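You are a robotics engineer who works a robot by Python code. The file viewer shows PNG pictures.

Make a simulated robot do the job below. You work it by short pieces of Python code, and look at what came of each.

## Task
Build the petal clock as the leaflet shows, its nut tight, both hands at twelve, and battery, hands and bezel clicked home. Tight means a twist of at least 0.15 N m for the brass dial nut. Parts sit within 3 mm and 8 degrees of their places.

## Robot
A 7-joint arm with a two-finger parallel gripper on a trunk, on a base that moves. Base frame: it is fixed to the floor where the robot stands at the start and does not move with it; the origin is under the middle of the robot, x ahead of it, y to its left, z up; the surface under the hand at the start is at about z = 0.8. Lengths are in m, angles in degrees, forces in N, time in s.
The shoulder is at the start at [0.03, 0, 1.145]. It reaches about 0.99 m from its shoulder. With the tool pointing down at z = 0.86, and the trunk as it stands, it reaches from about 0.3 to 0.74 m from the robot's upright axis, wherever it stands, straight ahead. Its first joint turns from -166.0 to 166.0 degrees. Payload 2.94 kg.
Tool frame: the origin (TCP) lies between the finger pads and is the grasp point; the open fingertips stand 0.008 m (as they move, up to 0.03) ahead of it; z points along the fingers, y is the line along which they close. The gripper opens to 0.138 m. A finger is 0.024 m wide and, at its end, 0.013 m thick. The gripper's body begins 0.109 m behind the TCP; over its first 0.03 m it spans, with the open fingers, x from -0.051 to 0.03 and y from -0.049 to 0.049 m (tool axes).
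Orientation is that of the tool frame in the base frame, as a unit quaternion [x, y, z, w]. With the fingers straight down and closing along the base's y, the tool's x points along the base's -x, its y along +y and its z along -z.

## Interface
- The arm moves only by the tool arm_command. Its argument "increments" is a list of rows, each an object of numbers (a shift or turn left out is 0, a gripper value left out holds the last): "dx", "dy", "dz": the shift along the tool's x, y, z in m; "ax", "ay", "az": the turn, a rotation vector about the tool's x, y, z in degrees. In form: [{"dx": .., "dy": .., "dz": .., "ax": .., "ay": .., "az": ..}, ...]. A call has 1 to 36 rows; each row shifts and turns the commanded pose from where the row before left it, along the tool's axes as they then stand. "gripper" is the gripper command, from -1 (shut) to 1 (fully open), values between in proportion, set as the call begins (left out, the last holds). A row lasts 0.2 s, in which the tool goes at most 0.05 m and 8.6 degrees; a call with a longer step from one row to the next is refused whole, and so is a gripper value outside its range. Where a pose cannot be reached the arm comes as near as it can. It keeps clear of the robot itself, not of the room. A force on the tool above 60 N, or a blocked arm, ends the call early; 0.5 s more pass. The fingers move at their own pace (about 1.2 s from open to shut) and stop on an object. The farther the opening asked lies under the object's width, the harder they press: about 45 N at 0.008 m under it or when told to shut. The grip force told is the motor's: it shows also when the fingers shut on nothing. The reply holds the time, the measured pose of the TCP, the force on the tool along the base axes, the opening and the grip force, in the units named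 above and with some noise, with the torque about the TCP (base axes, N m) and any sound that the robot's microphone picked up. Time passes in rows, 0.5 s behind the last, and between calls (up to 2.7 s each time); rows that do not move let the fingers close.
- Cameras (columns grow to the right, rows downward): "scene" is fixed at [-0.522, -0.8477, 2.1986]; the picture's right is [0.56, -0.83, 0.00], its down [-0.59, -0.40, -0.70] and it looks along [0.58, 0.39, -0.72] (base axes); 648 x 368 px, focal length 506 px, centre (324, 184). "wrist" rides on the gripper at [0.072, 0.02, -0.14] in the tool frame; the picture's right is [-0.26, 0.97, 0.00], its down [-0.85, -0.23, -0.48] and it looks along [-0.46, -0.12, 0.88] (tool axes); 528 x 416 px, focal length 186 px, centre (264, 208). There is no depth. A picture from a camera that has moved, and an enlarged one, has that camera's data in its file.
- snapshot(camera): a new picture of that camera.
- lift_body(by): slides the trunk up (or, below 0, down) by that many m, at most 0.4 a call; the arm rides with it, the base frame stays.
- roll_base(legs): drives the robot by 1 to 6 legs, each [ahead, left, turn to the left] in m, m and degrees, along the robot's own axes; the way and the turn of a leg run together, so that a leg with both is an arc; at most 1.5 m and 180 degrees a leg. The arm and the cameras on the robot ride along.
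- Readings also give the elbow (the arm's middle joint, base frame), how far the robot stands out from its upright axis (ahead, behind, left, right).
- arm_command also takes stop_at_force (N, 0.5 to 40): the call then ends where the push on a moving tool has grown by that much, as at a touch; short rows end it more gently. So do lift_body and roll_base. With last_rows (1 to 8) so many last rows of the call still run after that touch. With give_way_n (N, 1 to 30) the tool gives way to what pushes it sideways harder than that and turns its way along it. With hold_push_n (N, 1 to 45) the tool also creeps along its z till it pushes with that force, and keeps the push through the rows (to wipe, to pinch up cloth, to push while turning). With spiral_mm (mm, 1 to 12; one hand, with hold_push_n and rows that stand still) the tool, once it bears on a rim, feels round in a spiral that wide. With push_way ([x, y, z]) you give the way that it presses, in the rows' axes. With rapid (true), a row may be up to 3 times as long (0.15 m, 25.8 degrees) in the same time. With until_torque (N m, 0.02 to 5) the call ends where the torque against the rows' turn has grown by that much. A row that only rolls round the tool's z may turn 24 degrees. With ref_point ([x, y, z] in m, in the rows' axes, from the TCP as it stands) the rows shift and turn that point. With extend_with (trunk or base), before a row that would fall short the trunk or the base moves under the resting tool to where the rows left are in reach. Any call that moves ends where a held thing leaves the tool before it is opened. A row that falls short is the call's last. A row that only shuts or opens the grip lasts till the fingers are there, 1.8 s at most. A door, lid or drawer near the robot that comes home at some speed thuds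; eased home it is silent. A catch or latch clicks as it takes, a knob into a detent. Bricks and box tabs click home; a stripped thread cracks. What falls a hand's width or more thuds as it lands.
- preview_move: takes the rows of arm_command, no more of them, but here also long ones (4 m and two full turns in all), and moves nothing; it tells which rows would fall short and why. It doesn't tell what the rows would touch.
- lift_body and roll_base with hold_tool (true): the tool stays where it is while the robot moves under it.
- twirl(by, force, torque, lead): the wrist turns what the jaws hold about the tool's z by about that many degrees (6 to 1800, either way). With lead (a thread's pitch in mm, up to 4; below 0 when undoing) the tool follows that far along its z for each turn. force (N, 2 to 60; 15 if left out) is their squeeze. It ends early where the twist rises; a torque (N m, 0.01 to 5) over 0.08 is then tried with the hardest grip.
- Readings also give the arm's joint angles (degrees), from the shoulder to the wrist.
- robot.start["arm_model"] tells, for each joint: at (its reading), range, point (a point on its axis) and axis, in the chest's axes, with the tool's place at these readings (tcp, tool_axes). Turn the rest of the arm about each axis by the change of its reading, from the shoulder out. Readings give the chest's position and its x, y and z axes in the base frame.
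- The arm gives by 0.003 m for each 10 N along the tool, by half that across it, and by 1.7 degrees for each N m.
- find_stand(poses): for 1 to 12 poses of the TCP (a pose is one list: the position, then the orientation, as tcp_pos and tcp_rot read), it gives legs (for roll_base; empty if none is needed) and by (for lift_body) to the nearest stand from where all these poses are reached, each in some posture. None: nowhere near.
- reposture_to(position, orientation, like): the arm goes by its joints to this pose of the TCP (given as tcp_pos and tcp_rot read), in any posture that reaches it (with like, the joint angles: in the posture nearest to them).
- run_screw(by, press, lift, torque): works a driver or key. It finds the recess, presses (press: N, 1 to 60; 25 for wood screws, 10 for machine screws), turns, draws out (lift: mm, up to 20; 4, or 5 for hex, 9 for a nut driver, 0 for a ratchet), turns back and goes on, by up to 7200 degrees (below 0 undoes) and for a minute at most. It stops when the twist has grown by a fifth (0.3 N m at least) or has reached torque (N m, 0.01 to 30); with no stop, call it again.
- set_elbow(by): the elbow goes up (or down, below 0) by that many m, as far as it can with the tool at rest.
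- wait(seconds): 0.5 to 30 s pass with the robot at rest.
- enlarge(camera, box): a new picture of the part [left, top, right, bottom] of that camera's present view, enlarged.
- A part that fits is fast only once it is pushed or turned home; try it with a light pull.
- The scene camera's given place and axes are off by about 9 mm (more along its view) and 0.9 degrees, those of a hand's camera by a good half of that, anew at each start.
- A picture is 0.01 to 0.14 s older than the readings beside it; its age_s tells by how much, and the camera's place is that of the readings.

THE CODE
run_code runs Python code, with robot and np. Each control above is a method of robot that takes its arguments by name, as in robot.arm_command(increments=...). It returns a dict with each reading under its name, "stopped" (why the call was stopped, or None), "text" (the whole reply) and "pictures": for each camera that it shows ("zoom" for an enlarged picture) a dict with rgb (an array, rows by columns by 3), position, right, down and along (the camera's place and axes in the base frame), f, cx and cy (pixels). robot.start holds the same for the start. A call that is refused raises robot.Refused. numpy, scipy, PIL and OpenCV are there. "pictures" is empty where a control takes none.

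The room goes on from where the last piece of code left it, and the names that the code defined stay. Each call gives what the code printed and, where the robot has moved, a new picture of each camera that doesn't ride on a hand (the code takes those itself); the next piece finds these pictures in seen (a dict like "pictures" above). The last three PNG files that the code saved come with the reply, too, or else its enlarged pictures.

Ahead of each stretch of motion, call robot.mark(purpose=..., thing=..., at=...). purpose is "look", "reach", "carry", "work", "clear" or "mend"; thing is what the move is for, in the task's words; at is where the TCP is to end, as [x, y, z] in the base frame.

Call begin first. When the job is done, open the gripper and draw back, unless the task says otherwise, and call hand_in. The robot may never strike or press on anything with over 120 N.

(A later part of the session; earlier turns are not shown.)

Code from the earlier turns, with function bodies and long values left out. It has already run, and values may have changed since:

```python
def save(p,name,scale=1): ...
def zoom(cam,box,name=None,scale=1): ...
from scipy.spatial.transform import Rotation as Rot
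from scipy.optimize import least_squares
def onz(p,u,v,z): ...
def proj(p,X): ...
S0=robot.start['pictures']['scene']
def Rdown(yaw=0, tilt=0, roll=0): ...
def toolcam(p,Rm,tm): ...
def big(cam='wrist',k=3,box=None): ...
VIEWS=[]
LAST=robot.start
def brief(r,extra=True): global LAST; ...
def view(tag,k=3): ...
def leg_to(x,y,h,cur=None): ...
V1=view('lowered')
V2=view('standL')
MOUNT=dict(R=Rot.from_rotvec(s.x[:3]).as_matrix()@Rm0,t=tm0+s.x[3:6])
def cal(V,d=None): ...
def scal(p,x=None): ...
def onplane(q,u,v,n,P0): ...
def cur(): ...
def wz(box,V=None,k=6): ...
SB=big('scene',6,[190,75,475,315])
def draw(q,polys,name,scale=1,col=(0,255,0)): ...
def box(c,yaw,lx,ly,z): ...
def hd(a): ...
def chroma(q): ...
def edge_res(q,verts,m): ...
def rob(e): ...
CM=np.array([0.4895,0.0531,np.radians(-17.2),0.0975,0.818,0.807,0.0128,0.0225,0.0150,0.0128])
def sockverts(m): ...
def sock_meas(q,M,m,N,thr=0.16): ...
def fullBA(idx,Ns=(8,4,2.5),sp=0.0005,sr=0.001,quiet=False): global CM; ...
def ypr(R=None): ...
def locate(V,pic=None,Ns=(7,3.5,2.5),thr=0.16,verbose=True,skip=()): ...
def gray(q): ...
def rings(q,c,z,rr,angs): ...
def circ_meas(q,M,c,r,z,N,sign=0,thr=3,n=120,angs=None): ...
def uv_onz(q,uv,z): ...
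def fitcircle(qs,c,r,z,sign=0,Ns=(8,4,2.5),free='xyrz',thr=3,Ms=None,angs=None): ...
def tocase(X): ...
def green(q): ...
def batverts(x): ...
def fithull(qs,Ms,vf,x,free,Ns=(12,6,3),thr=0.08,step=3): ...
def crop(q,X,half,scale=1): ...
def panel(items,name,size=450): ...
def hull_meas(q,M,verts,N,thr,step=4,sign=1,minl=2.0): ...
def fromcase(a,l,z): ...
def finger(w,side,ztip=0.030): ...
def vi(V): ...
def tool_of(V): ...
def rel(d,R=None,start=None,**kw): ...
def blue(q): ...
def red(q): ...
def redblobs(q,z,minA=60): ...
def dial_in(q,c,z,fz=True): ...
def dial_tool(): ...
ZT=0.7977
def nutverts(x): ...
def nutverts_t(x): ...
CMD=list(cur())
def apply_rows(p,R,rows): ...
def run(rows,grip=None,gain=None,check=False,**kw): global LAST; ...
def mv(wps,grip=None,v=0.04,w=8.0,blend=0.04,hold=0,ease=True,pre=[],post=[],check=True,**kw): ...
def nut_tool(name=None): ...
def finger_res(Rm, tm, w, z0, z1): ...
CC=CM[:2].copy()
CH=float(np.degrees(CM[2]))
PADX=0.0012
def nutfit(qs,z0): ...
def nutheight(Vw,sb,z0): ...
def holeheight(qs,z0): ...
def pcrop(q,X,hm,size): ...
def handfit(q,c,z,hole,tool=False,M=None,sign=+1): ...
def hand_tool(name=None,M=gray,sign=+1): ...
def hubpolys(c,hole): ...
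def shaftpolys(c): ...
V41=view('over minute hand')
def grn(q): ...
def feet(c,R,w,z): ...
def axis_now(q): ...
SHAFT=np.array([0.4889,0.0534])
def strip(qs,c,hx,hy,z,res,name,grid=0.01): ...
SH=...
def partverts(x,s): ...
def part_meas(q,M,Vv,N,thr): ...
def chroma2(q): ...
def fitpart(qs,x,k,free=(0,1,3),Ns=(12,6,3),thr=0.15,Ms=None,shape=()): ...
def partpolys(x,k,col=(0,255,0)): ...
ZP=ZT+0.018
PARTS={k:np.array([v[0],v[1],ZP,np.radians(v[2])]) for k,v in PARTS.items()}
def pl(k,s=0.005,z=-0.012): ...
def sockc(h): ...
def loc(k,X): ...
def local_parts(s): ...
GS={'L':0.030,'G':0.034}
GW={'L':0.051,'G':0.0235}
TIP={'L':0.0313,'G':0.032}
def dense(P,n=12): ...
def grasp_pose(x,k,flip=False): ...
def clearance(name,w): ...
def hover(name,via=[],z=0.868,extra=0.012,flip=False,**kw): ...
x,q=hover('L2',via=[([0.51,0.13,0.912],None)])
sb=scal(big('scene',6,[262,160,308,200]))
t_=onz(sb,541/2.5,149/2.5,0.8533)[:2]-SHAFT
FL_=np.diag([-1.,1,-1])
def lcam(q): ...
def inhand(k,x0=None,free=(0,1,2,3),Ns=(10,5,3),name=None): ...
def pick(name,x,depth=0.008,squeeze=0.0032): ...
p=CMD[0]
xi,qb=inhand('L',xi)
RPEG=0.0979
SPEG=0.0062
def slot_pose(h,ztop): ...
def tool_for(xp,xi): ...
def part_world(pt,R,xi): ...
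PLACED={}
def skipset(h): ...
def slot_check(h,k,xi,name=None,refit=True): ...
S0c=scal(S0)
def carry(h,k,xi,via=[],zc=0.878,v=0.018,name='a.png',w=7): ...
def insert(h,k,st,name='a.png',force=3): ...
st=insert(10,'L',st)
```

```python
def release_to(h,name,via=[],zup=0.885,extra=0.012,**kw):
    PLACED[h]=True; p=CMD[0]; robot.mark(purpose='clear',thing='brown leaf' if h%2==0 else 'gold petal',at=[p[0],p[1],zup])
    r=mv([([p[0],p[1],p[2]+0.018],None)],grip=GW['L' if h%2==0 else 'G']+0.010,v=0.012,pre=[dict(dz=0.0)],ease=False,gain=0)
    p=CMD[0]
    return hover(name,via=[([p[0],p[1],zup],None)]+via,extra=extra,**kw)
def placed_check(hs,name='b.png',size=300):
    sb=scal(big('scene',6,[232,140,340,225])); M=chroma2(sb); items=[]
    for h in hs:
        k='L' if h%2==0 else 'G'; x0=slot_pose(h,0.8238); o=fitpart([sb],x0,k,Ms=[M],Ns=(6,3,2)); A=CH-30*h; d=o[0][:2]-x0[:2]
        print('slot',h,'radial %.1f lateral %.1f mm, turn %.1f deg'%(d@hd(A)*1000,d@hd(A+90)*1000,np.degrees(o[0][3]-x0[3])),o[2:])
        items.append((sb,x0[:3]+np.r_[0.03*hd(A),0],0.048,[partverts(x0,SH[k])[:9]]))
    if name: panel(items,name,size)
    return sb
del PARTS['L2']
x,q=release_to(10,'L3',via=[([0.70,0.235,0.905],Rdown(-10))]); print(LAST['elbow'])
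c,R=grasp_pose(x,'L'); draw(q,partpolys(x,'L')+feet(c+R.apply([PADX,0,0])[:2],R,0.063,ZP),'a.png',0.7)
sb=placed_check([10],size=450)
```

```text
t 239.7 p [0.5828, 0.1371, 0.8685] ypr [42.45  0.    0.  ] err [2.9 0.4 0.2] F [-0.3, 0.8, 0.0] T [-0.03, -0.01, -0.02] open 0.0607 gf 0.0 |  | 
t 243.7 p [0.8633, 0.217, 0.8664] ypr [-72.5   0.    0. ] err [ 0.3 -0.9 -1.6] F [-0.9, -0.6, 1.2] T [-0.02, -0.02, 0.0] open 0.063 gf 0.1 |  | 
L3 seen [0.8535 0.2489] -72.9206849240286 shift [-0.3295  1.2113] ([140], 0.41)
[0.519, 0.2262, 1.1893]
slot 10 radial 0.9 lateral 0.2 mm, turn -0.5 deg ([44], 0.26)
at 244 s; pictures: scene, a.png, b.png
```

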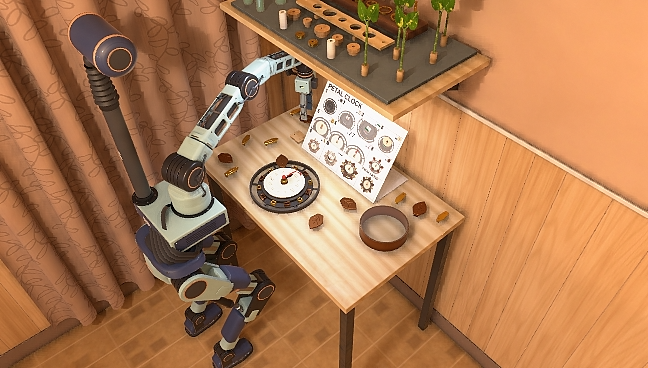

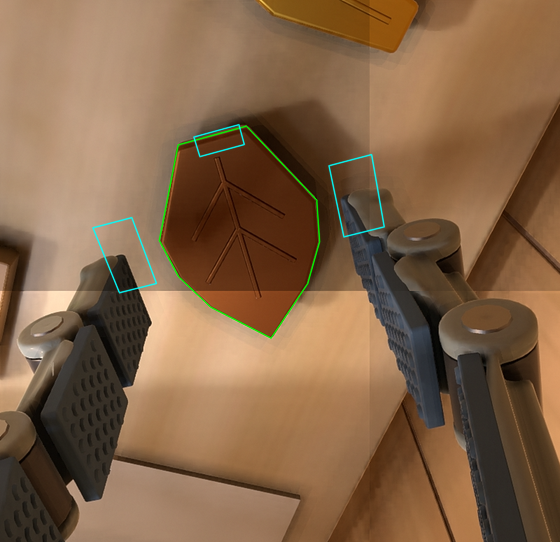

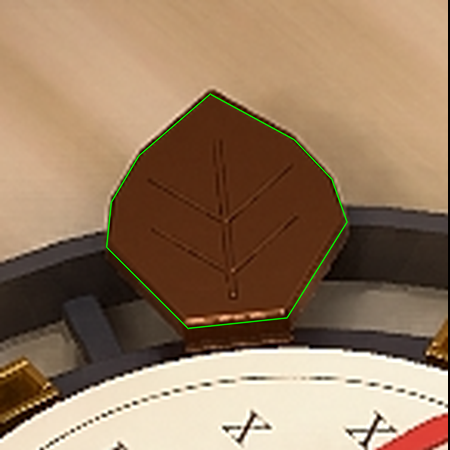

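```python
xi,qa=pick('L3',x,depth=0.0074,squeeze=0.0024); del PARTS['L3']
p=CMD[0]
st=carry(0,'L',xi,via=[([p[0],p[1],0.878],None),([0.74,0.215,0.88],Rdown(-55)),([0.625,0.15,0.88],Rdown(-28))],v=0.016)
```

```text
t 244.7 p [0.8627, 0.2208, 0.8413] ypr [-72.5   0.    0. ] err [-0.1  2.3  1.7] F [0.3, -0.1, -0.2] T [0.01, 0.01, -0.01] open 0.063 gf 0.0 |  | 
in hand mm [-30.16  -0.34 -25.74] deg [0.64 0.   0.  ] ([170], 0.4)
plate top above tips 5.6
t 245.2 p [0.8638, 0.2185, 0.8379] ypr [-72.5   0.    0. ] err [ 1.  -0.7 -0.4] F [0.2, -0.2, 0.2] T [0.02, -0.03, -0.04] open 0.063 gf 0.0 |  | 
t 246.3 p [0.8637, 0.2185, 0.8379] ypr [-73.17   0.09  -0.07] err [ 0.9 -0.7 -0.4] F [-0.2, -0.5, -1.6] T [-0.02, 0.0, -0.02] open 0.0519 gf 12.1 |  | mean force: [-0.04, 0.03, -0.02]
in hand mm [-30.27  -0.77 -23.41] deg [0.99 0.   0.  ] ([167], 0.42)
t 252.6 p [0.6058, 0.0178, 0.8629] ypr [-18.64  -0.08   0.24] err [0.4 1.4 0.7] F [-0.3, -1.0, -0.5] T [0.03, 0.02, 0.01] open 0.0516 gf 11.6 |  | 
locate 226 [0.4628 1.1763] adj [-0.0275  0.1597 -0.0907] [ 0.1169 -0.2831 -0.1656] tool [0.6059 0.0175 0.8627] [-18.7329   0.0666   0.1674]
in hand mm [-30.43  -1.78 -24.54] deg [3.15 0.   0.  ] ([180], 0.32)
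peg: to go radial 0.13 lateral -0.57 mm, turn -2.15 deg, peg bottom above socket 3.4 mm
at 253 s; pictures: scene, a.png
```

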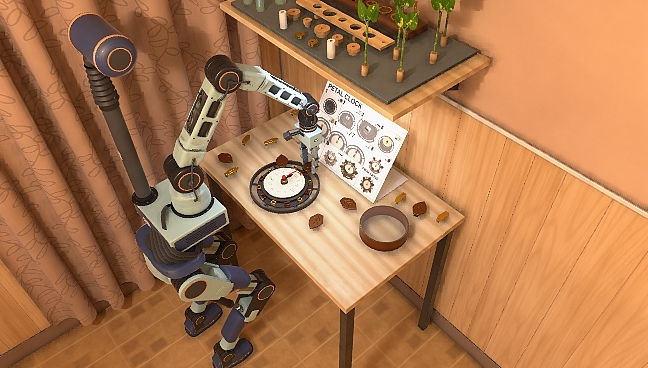

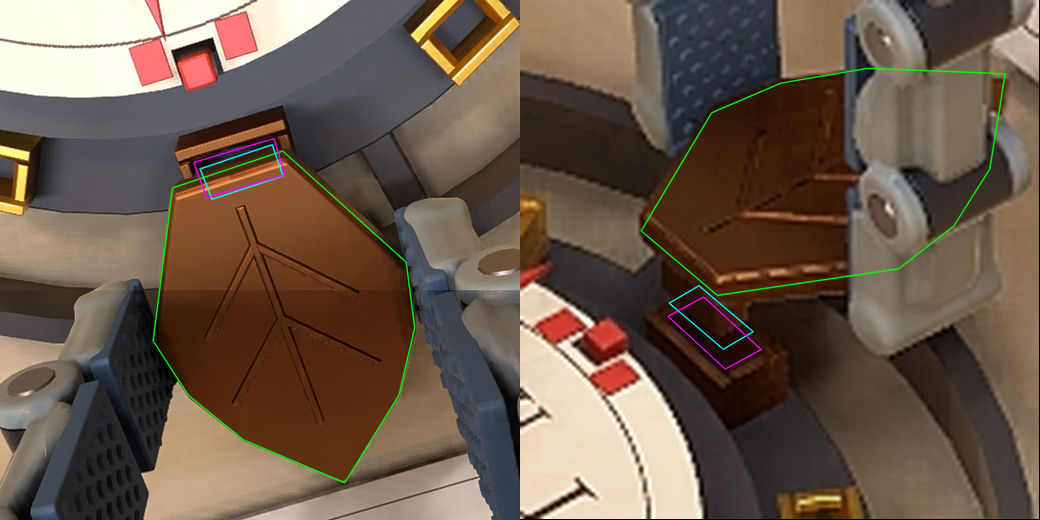

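```python
def full_pose(h,k,xi,V,name='a.png'):
    pt,R=tool_of(V); base,a,peg,Rp=part_world(pt,R,xi); A=CH-30*h
    qw=wz([205,110,345,290],V,k=5); u=proj(S0c,np.r_[CC+0.122*hd(A),0.83]); sb=scal(big('scene',6,[*(u-17),*(u+17)]))
    x0=np.r_[base,np.radians(a),xi[4],xi[5]]; o=fitpart([qw,sb],x0,k,free=range(6),Ns=(10,6,3,2)); x=o[0]
    Rp=Rot.from_euler('z',x[3])*Rot.from_rotvec([x[4],x[5],0]); peg=x[:3]+Rp.apply([SPEG,0,-0.017]); d=sockc(h)[:2]-peg[:2]; da=(A-np.degrees(x[3])+180)%360-180
    print('roll, pitch',np.round(np.degrees(x[4:]),2),o[2:],'peg: to go radial %.2f lateral %.2f mm, turn %.2f deg, above %.1f mm'%(d@hd(A)*1000,d@hd(A+90)*1000,da,(peg[2]-CM[4])*1000))
    Vv=partverts(x,SH[k]); pol=[Vv[:9],(Vv[22:],(0,255,255)),(box(sockc(h),A,0.0077,0.0167 if k=='L' else 0.0097,CM[4]),(255,0,255))]
    if name: panel([(qw,x[:3]+np.r_[0.025*hd(A),-0.004],0.05,pol),(sb,sockc(h)+np.r_[0.022*hd(A),0.008],0.045,pol)],name,520)
    return x,Rp,peg
x_,Rp,peg=full_pose(0,'L',st[0],VIEWS[-1])
```

```text
roll, pitch [0.48 1.75] ([200, 25], 0.23) peg: to go radial 0.59 lateral -0.84 mm, turn -1.82 deg, above 4.9 mm
at 253 s; pictures: a.png
```

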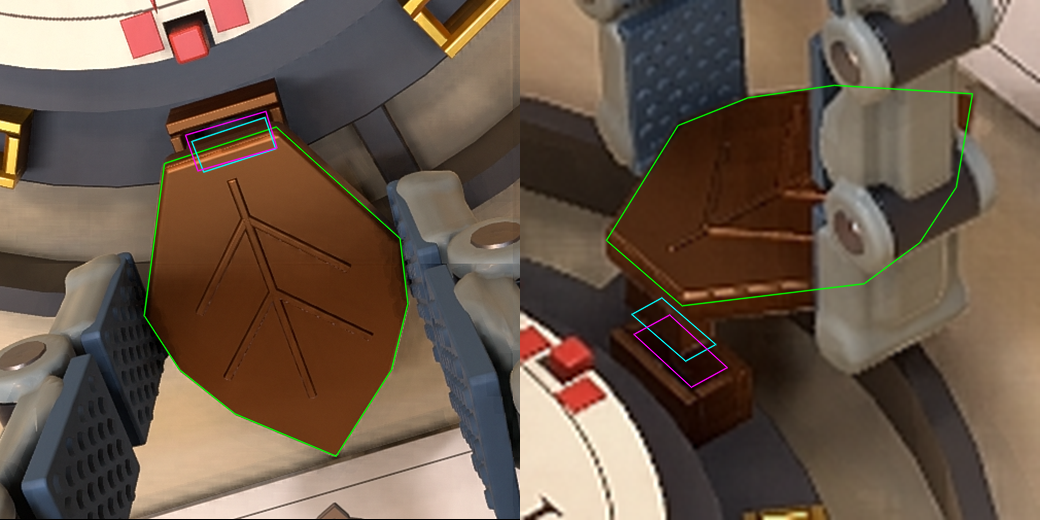

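```python
vp=np.array([(197,525),(280,202),(207,475),(235,372),(332,398),(140,345),(360,296),(167,243)]); W_=np.c_[0.625-vp[:,1]*0.00015,0.326-vp[:,0]*0.00015]
xl=fitpart([cal(V41)],np.r_[0.541,0.298,ZP,np.radians(-14.9)],'L',Ns=(4,3))[0]; a=np.degrees(xl[3]); VE=np.c_[(W_-xl[:2])@hd(a),(W_-xl[:2])@hd(a+90)]; print(np.round(VE*1000,1))
VE[:4,1]=0; VE[4:6,0]=VE[4:6,0].mean(); VE[6:,0]=VE[6:,0].mean(); VE[4:6,1]=np.array([-1,1])*np.abs(VE[4:6,1]).mean(); VE[6:,1]=np.array([-1,1])*np.abs(VE[6:,1]).mean(); VE=np.c_[VE,np.full(8,0.0002)]
V=VIEWS[-1]; A=CH; qw=wz([205,110,345,290],V,k=5); u=proj(S0c,np.r_[CC+0.122*hd(A),0.83]); sb=scal(big('scene',6,[*(u-17),*(u+17)]))
cw,sw=pcrop(qw,x_[:3]+np.r_[0.025*hd(A),-0.004],0.05,520); cs,ss=pcrop(sb,sockc(0)+np.r_[0.022*hd(A),0.008],0.045,520)
pw_=np.array([(234,180),(311,396),(246,219),(275,293),(199,314),(349,265),(225,379),(372,334)])/sw; ps_=(np.array([(668,251),(708,230),(778,190),(728,143)])-[520,0])/ss
def fv(x):
    Rp=Rot.from_euler('z',x[3])*Rot.from_rotvec([x[4],x[5],0]); X=Rp.apply(VE)+x[:3]
    return np.r_[(proj(cw,X)-pw_).ravel(),(proj(cs,X[[0,2,3,5]])-ps_).ravel()]
s_=least_squares(fv,x_,x_scale=0.001); x=s_.x; print(np.round(s_.fun,1),x[:3],np.degrees(x[3:]))
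Rp=Rot.from_euler('z',x[3])*Rot.from_rotvec([x[4],x[5],0]); peg=x[:3]+Rp.apply([SPEG,0,-0.017]); d=sockc(0)[:2]-peg[:2]; print(d@hd(A)*1000,d@hd(A+90)*1000,(peg[2]-CM[4])*1000)
pt,R=tool_of(V); print('plate top at grip above tips',(x[:3]+Rp.apply([0.028,0,0]))[2]-(pt[2]-0.0313))
Vv=partverts(x,SH['L']); pol=[Vv[:9],(Vv[22:],(0,255,255))]; panel([(qw,x[:3]+np.r_[0.025*hd(A),-0.004],0.05,pol),(sb,sockc(0)+np.r_[0.022*hd(A),0.008],0.045,pol)],'a.png',450)
```

```text
[[  6.3  -0.1]
 [ 56.3   0.2]
 [ 13.9   0.4]
 [ 29.9   0.2]
 [ 29.9 -14.8]
 [ 30.2  15. ]
 [ 45.7 -15. ]
 [ 46.1  15. ]]
[-0.6  0.5  1.2  0.7  1.  -1.2 -1.4 -2.4  0.5  0.6 -0.   2.   1.1 -0.1 -1.8  0.1  0.4 -1.7 -0.8 -0.7  0.2  0.3 -0.5  1.6] [0.5765 0.0265 0.8428] [-16.5875  -3.0872   4.1671]
1.5701344998775737 -0.22237170683794796 7.575814396117986
plate top at grip above tips 0.009318683500871616
at 253 s; pictures: a.png
```

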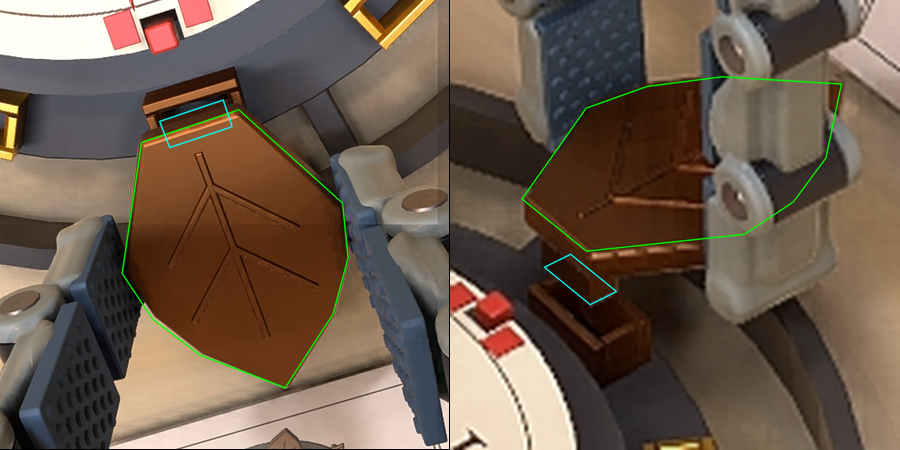

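```python
xi=st[0].copy(); xi[5]=np.radians(3.5)
st2=(xi,0.0012*hd(CH)-0.0006*hd(CH+90),-1.7,np.r_[peg[:2],CM[4]+0.0055],pt,R)
st=insert(0,'L',st2)
```

```text
t 254.8 p [0.6059, 0.0151, 0.8506] ypr [-20.28   0.02   0.11] err [-0.3 -0.2  0. ] F [0.0, 0.0, 0.2] T [-0.07, -0.01, 0.0] open 0.0516 gf 12.5 | stopped in row 9: the force on the tool changed by as much a | 
locate 222 [0.2128 1.0069] adj [-0.0592  0.1217 -0.0215] [ 0.7167  0.0879 -0.6371] tool [0.6066 0.0152 0.85  ] [-20.3032   0.1138   0.0151]
in hand mm [-30.76  -1.44 -20.85] deg [2.94 0.   3.5 ] ([195], 0.45)
peg: to go radial 0.17 lateral 0.55 mm, turn -0.37 deg, peg bottom above socket -6.0 mm
at 255 s; pictures: scene, a.png
```

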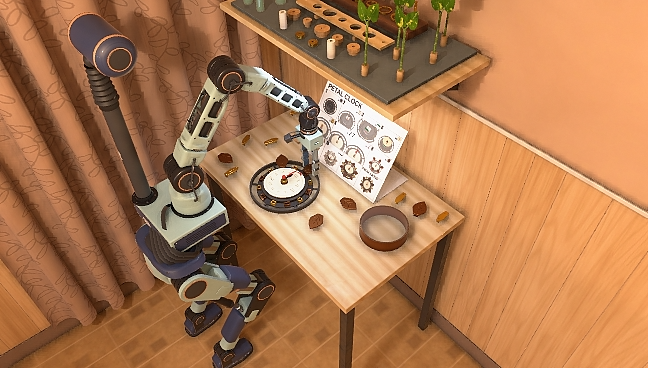

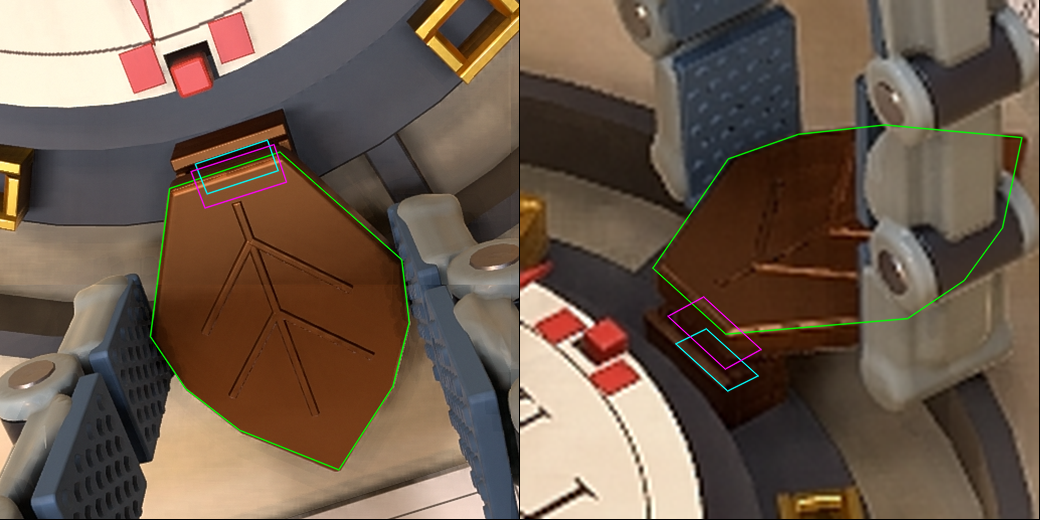

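```python
x,q=release_to(0,'L5',via=[([0.57,-0.06,0.905],Rdown(-45))])
c,R=grasp_pose(x,'L'); draw(q,partpolys(x,'L')+feet(c+R.apply([PADX,0,0])[:2],R,0.063,ZP),'a.png',0.6)
sb=placed_check([10,0],size=450)
```

```text
t 256.1 p [0.6065, 0.0139, 0.8675] ypr [-20.28   0.02   0.11] err [ 0.3 -1.4 -1.1] F [0.1, -0.5, -0.1] T [0.01, 0.01, 0.02] open 0.0609 gf 0.1 |  | 
t 259.1 p [0.5416, -0.1982, 0.8683] ypr [-98.28   0.01   0.16] err [-1.1 -0.3  0.3] F [-0.4, -1.3, 0.6] T [-0.02, -0.05, 0.02] open 0.0631 gf 0.1 |  | 
L5 seen [ 0.5467 -0.1658] -97.94927320245374 shift [-0.528   1.1811] ([173], 0.6)
slot 10 radial 0.8 lateral 0.1 mm, turn -0.4 deg ([41], 0.24)
slot 0 radial 0.1 lateral -0.5 mm, turn 0.9 deg ([61], 0.34)
at 259 s; pictures: scene, a.png, b.png
```

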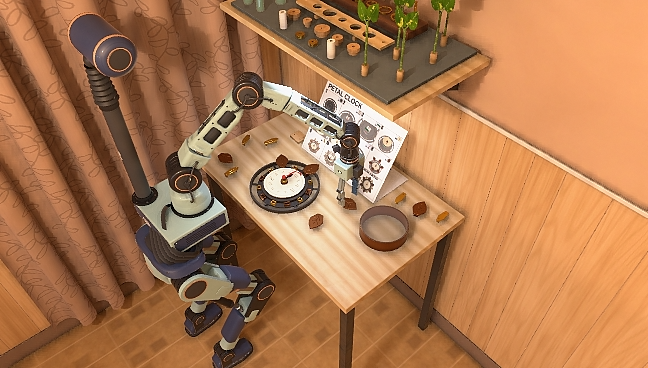

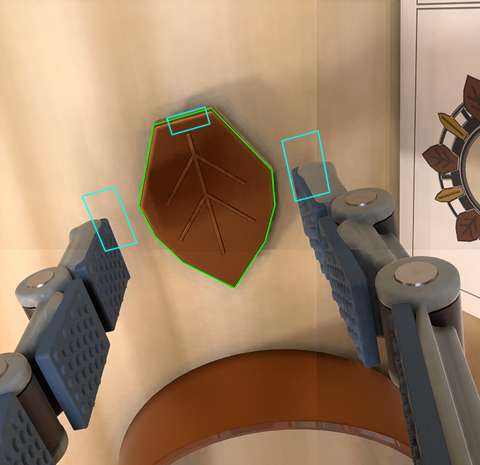

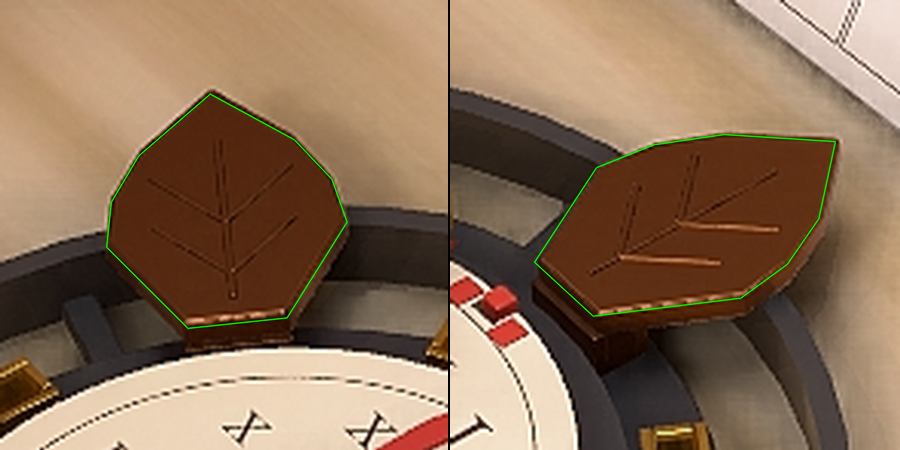

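```python
def pick(name,x,depth=0.0075,squeeze=0.0032):
    k=name[0]; xx=x.copy(); xx[:2]=(x[:2]+PARTS[name][:2])/2 if np.linalg.norm(x[:2]-PARTS[name][:2])<0.0025 else x[:2]
    c,R=grasp_pose(xx,k); z=ZP-depth+TIP[k]
    r=mv([([*c,z+0.012],R),([*c,z],R)],v=0.009,blend=0.004,hold=1)
    xi,q=inhand(k); dp=xi[2]+TIP[k]
    print('plate top above tips',round(dp*1000,1))
    if not 0.0058<dp<0.0098: run([dict(dz=float(depth-dp)*0.7)],gain=0)
    r=run([dict(dz=0.0)],grip=GW[k]-squeeze); del PARTS[name]
    return inhand(k,xi)
xi,qa=pick('L5',x)
p=CMD[0]
st=carry(4,'L',xi,via=[([p[0],p[1],0.878],None)],v=0.016)
```

```text
t 260.7 p [0.5425, -0.1964, 0.84] ypr [-98.11  -0.06   0.25] err [-0.1  0.9  0.5] F [-0.5, -0.2, -0.2] T [0.0, 0.02, 0.02] open 0.0631 gf 0.1 |  | 
in hand mm [-30.35   0.4  -25.14] deg [0.64 0.   0.  ] ([202], 0.55)
plate top above tips 6.2
t 261.5 p [0.5425, -0.1964, 0.84] ypr [-98.11  -0.06   0.25] err [-0.1  0.6  0.3] F [-0.6, 1.3, 0.3] T [0.02, 0.02, -0.02] open 0.0523 gf 17.1 |  | mean force: [0.16, 0.28, 0.03]
in hand mm [-30.2   -0.87 -25.16] deg [0.76 0.   0.  ] ([196], 0.41)
t 265.6 p [0.4003, -0.0292, 0.864] ypr [-138.89    0.04   -0.11] err [ 1.  -0.2  0. ] F [-0.3, 0.2, -0.8] T [-0.01, -0.01, 0.01] open 0.0523 gf 17.8 |  | 
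locate 267 [0.2765 0.7444] adj [ 0.1182 -0.0631  0.0494] [-0.6715  0.4253  0.1303] tool [ 0.3996 -0.0288  0.8641] [-138.8386    0.1655   -0.1549]
in hand mm [-30.38  -0.63 -24.9 ] deg [0.6 0.  0. ] ([166], 0.43)
peg: to go radial 0.76 lateral -0.32 mm, turn 0.50 deg, peg bottom above socket 4.5 mm
at 266 s; pictures: scene, a.png
```

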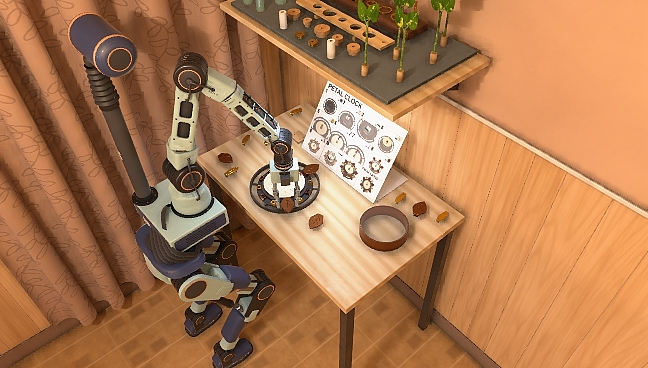

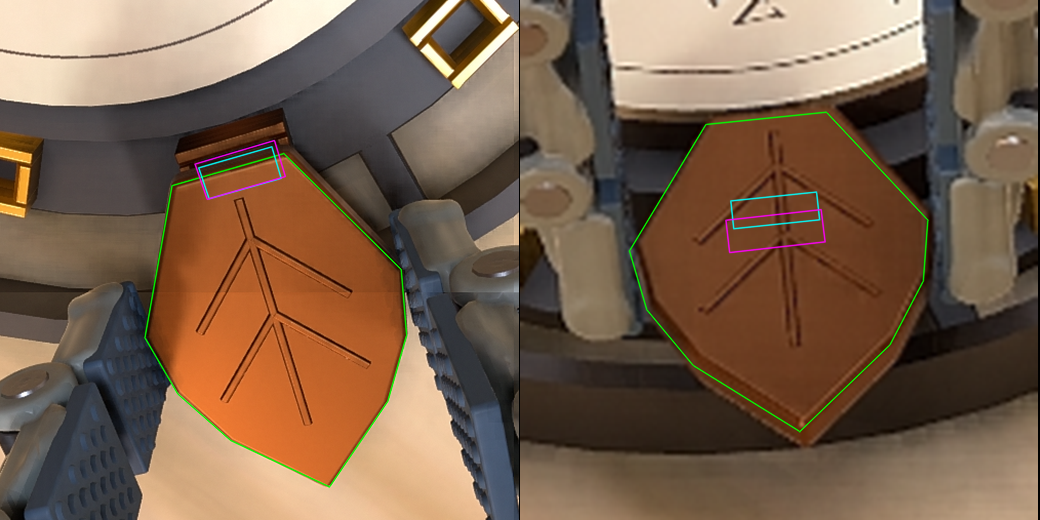

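```python
st=insert(4,'L',st,name=None)
assert st[3][2]-CM[4]<-0.006
x,q=release_to(4,'L1',via=[([0.44,0.02,0.912],Rdown(-130)),([0.495,0.15,0.912],Rdown(-110))],zup=0.90)
c,R=grasp_pose(x,'L'); draw(q,partpolys(x,'L')+feet(c+R.apply([PADX,0,0])[:2],R,0.063,ZP),'a.png',0.6)
sb=placed_check([4],size=400)
```

```text
t 267.2 p [0.3997, -0.0295, 0.8569] ypr [-138.31    0.04   -0.11] err [ 0.7 -0.   0. ] F [-0.2, 0.3, -0.4] T [0.01, 0.03, -0.02] open 0.0523 gf 17.1 | stopped in row 5: the force on the tool changed by as much a | 
locate 269 [0.2985 0.8421] adj [ 0.1305 -0.0584 -0.0265] [-0.1931 -0.1876 -0.0015] tool [ 0.3995 -0.0297  0.8569] [-138.3381    0.1711   -0.1656]
in hand mm [-29.06  -1.62 -28.27] deg [1.28 0.   0.  ] ([171], 0.27)
peg: to go radial -1.25 lateral 0.25 mm, turn -0.68 deg, peg bottom above socket -6.1 mm
t 268.5 p [0.4, -0.0308, 0.8733] ypr [-138.31    0.04   -0.11] err [ 1.  -1.3 -1.6] F [-0.4, 0.6, -0.1] T [0.01, 0.0, 0.04] open 0.0606 gf 0.1 |  | 
t 271.6 p [0.4783, 0.3474, 0.8678] ypr [-91.13   0.08  -0.08] err [ 0.8  0.4 -0.2] F [-0.5, -0.3, -0.3] T [0.0, -0.01, 0.02] open 0.0628 gf 0.1 |  | 
L1 seen [0.479  0.3791] -90.97317411476335 shift [0.8272 0.8716] ([177], 0.36)
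slot 4 radial 0.2 lateral 0.3 mm, turn 0.4 deg ([51], 0.23)
at 272 s; pictures: scene, a.png, b.png
```

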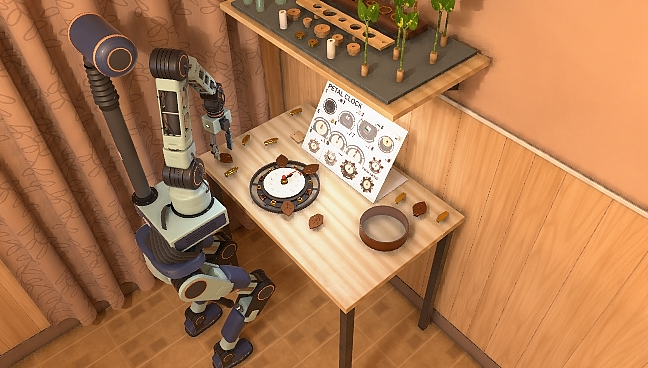

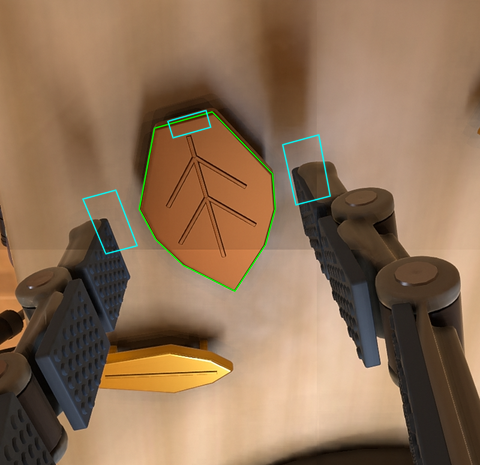

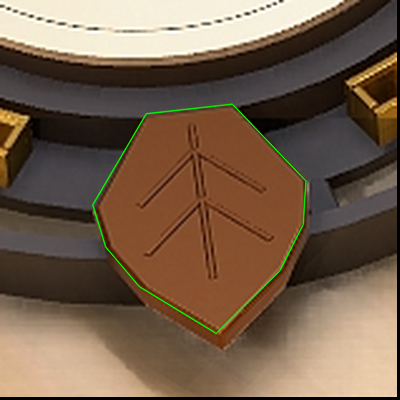

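```python
RB=0.0007
def sockc(h): return np.r_[CC+(CM[3]+RB)*hd(CH-30*h),CM[4]]
RPEG=0.0979+RB
xi,qa=pick('L1',x)
p=CMD[0]
st=carry(2,'L',xi,via=[([p[0],p[1],0.885],None),([0.505,0.17,0.912],Rdown(-85)),([0.515,-0.02,0.912],Rdown(-79))],v=0.017,zc=0.895)
```

```text
t 272.9 p [0.4778, 0.3466, 0.8391] ypr [-91.13   0.08  -0.08] err [-0.3 -0.9 -0.4] F [0.9, -0.3, -1.1] T [0.01, -0.05, 0.01] open 0.0628 gf 0.0 |  | 
in hand mm [-31.86  -0.21 -25.31] deg [0.41 0.   0.  ] ([195], 0.55)
plate top above tips 6.0
t 273.7 p [0.4788, 0.3477, 0.8387] ypr [-91.13   0.08  -0.08] err [ 0.8  0.5 -0.7] F [0.1, -0.1, 0.6] T [0.03, -0.03, -0.02] open 0.0521 gf 17.5 |  | mean force: [0.0, -0.19, 0.43]
in hand mm [-31.96  -0.65 -25.25] deg [0.49 0.   0.  ] ([194], 0.42)
t 280.3 p [0.5164, -0.0676, 0.8648] ypr [-78.14  -0.23  -0.11] err [0.4 0.5 0.7] F [-0.6, -0.3, -0.9] T [-0.02, 0.0, 0.01] open 0.0521 gf 17.9 |  | 
locate 179 [0.6322 1.4239] adj [ 0.0559  0.1214 -0.0302] [ 0.835  -0.0838 -0.6174] tool [ 0.5172 -0.0677  0.8642] [-78.1728  -0.1539  -0.2131]
in hand mm [-32.03  -0.76 -25.29] deg [0.61 0.   0.  ] ([193], 0.48)
peg: to go radial 0.15 lateral -1.07 mm, turn -0.17 deg, peg bottom above socket 4.0 mm
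at 280 s; pictures: scene, a.png
```

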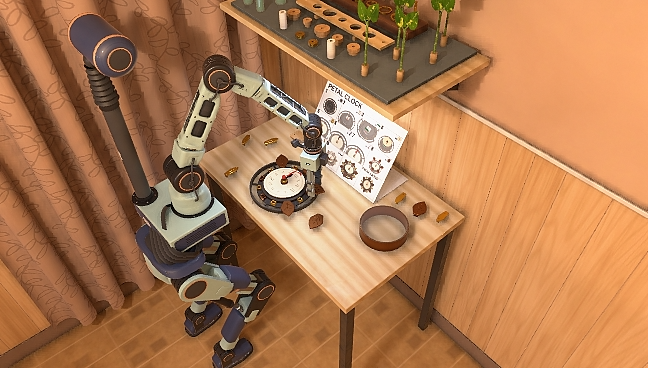

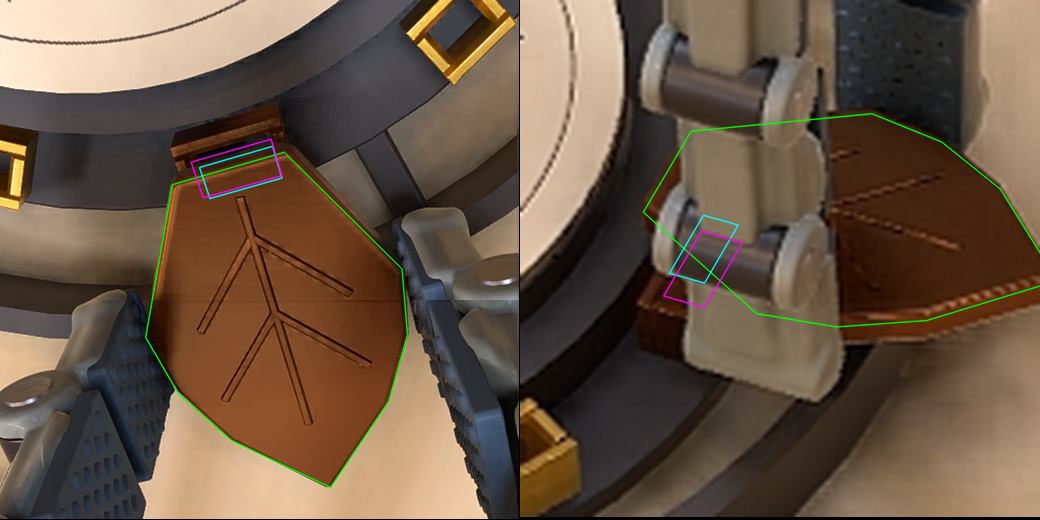

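```python
st=insert(2,'L',st); print(LAST['robot x, y, heading'])
```

```text
t 282.8 p [0.5162, -0.0685, 0.8495] ypr [-78.14  -0.23  -0.11] err [ 1.1 -0.2  0. ] F [-0.3, -0.4, -0.1] T [-0.01, 0.04, -0.02] open 0.0521 gf 17.2 | stopped in row 10: the force on the tool changed by as much  | 
locate 151 [0.3263 1.3491] adj [ 0.1248  0.1248 -0.075 ] [-0.3803  0.3797  0.3527] tool [ 0.5158 -0.0681  0.8499] [-78.2177  -0.0858  -0.2023]
in hand mm [-32.    -0.76 -25.33] deg [0.59 0.   0.  ] ([195], 0.51)
peg: to go radial 0.04 lateral 0.39 mm, turn -0.11 deg, peg bottom above socket -10.3 mm
[0.1566, 0.2215, -13.9]
at 283 s; pictures: scene, a.png
```

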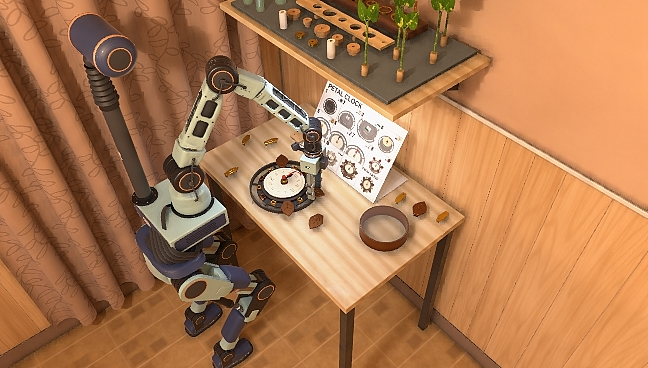

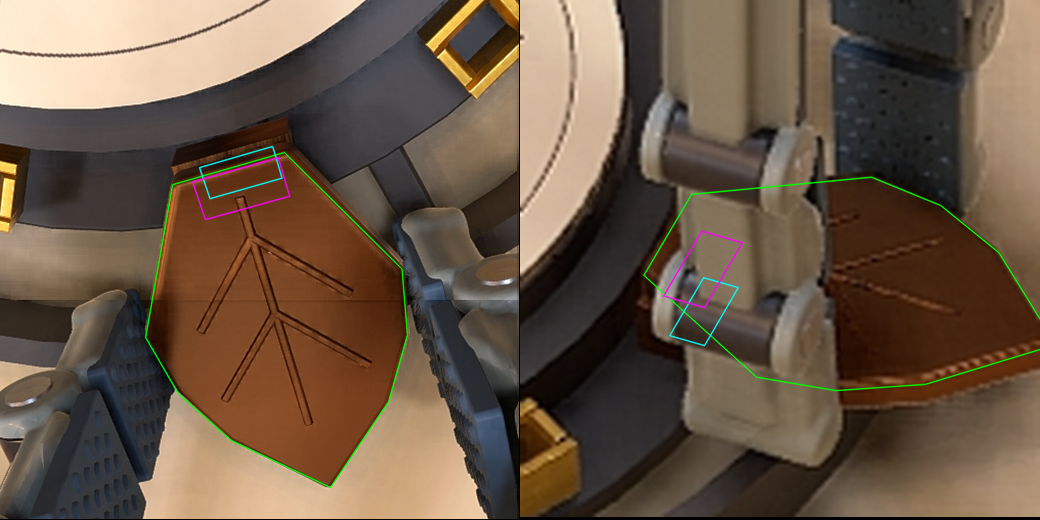

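```python
UD=hd(-15); VD=hd(75)
pz=scal(zoom('scene',[320,290,460,368])); save(pz,'a.png',1.5)
print({k:v for k,v in pz.items() if k in('f','cx','cy')})
```

```text
{'f': 2339.9, 'cx': 18.5, 'cy': -483.7}
at 283 s; pictures: a.png
```

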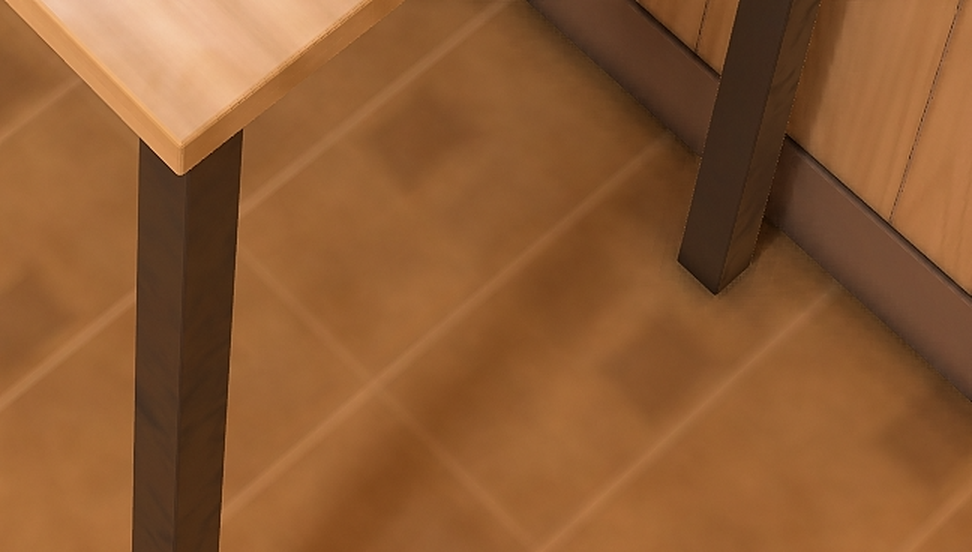

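```python
uv_=lambda X:np.round([X[:2]@UD,X[:2]@VD],3)
f=[onz(pz,u/1.5,v/1.5,0) for u,v in ((678,261),(716,295),(751,264))]; print([uv_(x) for x in f],'corner',uv_(onz(pz,180/1.5,148/1.5,ZT)))
vin=f[0][:2]@VD; Xl=onplane(pz,138/1.5,160/1.5,np.r_[VD,0],np.r_[VD*vin,0]); print('front leg inner corner',Xl,uv_(Xl))
stR=0.10*UD-0.085*VD; print(stR,np.linalg.norm(stR-Xl[:2]))
assert np.linalg.norm(stR-Xl[:2])>0.30
PLACED[2]=True; p=CMD[0]; robot.mark(purpose='clear',thing='brown leaf',at=[p[0],p[1],0.925])
r=mv([([p[0],p[1],p[2]+0.02],None),([p[0]+0.012,p[1]+0.02,0.925],Rdown(-55))],grip=0.062,v=0.02,pre=[dict(dz=0.0)],blend=0.01)
robot.mark(purpose='reach',thing='brown leaf',at=[0.6625,-0.4275,0.84])
r=brief(robot.roll_base(legs=[leg_to(*stR,-18)])); CMD[:]=list(cur()); print(r['robot x, y, heading'],r['chest position'],r['joint angles'])
VR=view('stand R'); save(VR,'a.png',0.7); sb=placed_check([0,2,4,10],size=300)
```

```text
[array([ 0.803, -0.314]), array([ 0.804, -0.348]), array([ 0.839, -0.349])] corner [ 0.28  -0.363]
front leg inner corner [ 0.2078 -0.3811  0.7018] [ 0.299 -0.314]
[ 0.0746 -0.108 ] 0.30392259039627817
t 284.8 p [0.5262, -0.0491, 0.9255] ypr [-55.03   0.     0.  ] err [-0.9 -0.8  0.5] F [-0.3, 0.0, 0.3] T [0.0, -0.01, 0.02] open 0.062 gf 0.0 |  | 
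t 288.2 p [0.423, -0.4062, 0.9256] ypr [-59.33  -0.04   0.16] F [-0.2, -0.3, -0.2] T [0.0, 0.01, -0.02] open 0.062 gf 0.0 | stop: None | 
[0.0741, -0.1127, -18.1] [0.072, -0.1098, 1.0467] [8.2, 16.9, -18.0, 111.3, 6.6, 52.7, 11.8]
slot 0 radial -0.6 lateral -0.5 mm, turn 0.9 deg ([61], 0.42)
slot 2 radial -1.1 lateral 0.0 mm, turn 0.4 deg ([56], 0.24)
slot 4 radial -1.0 lateral 0.1 mm, turn 0.9 deg ([55], 0.46)
slot 10 radial 2.5 lateral 0.4 mm, turn 1.4 deg ([20], 0.26)
at 288 s; pictures: scene, a.png, b.png
```

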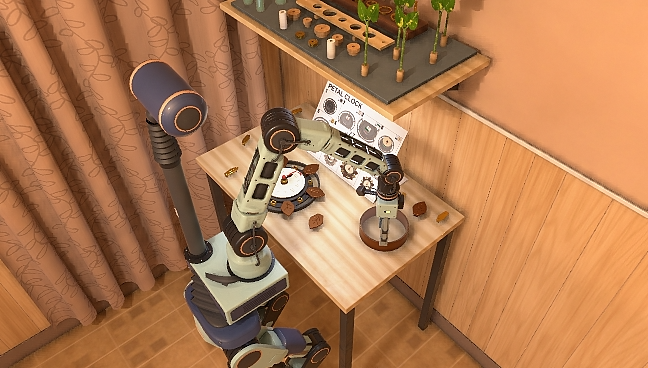

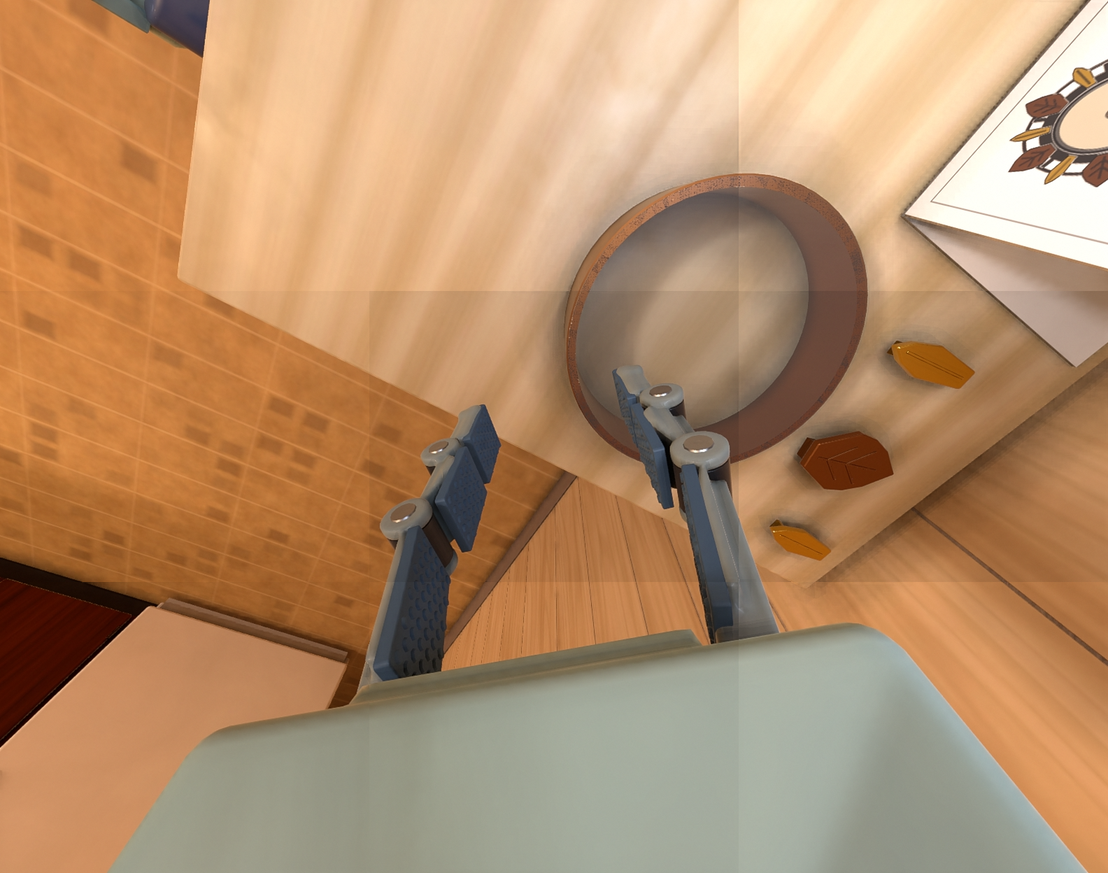

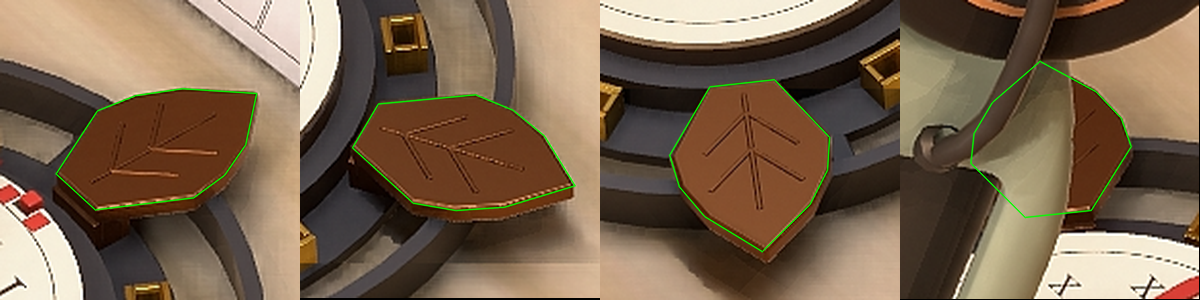

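```python
QB=wz([255,70,430,235],k=5); save(QB,'a.png',1.1)
def bezverts(x):
    t=np.linspace(0,2*np.pi,64,endpoint=False); ring=np.stack([x[3]*np.cos(t)+x[0],x[3]*np.sin(t)+x[1],0*t],1)
    return np.vstack([ring+[0,0,x[2]],ring+[0,0,ZT]])
qs_=[QB,scal(SB),cal(V1)]; Ms=[chroma2(q) for q in qs_]
BZ,n_,e_=fithull(qs_,Ms,bezverts,[0.518,-0.372,0.85,0.083],range(4),Ns=(25,12,5,3),thr=0.1); print(BZ,n_,e_)
print('inner top',fitcircle([QB],BZ[:2],0.079,BZ[2],+1,Ns=(6,3,2),free='r',Ms=[chroma2(QB)*100],thr=5))
print('inner bottom',fitcircle([QB],BZ[:2],0.079,ZT,+1,Ns=(6,3,2),free='r',Ms=[chroma2(QB)*100],thr=5,angs=np.arange(-100,80,3)))
pl_=scal(big('scene',6,[362,150,400,200])); Q=cal(V2); 
panel([(Q,onz(Q,925,795,0.85),0.05,[]),(Q,onz(Q,887,860,0.88),0.018,[]),(Q,onz(Q,800,828,0.85),0.05,[])],'b.png',480)
```

```text
[ 0.5087 -0.3673  0.8441  0.0852] [542, 196, 85] 0.33
inner top (array([ 0.5087, -0.3673,  0.0797,  0.8441]), [89], 0.091)
inner bottom (array([ 0.5087, -0.3673,  0.0801,  0.7977]), [26], 0.044)
at 288 s; pictures: a.png, b.png
```

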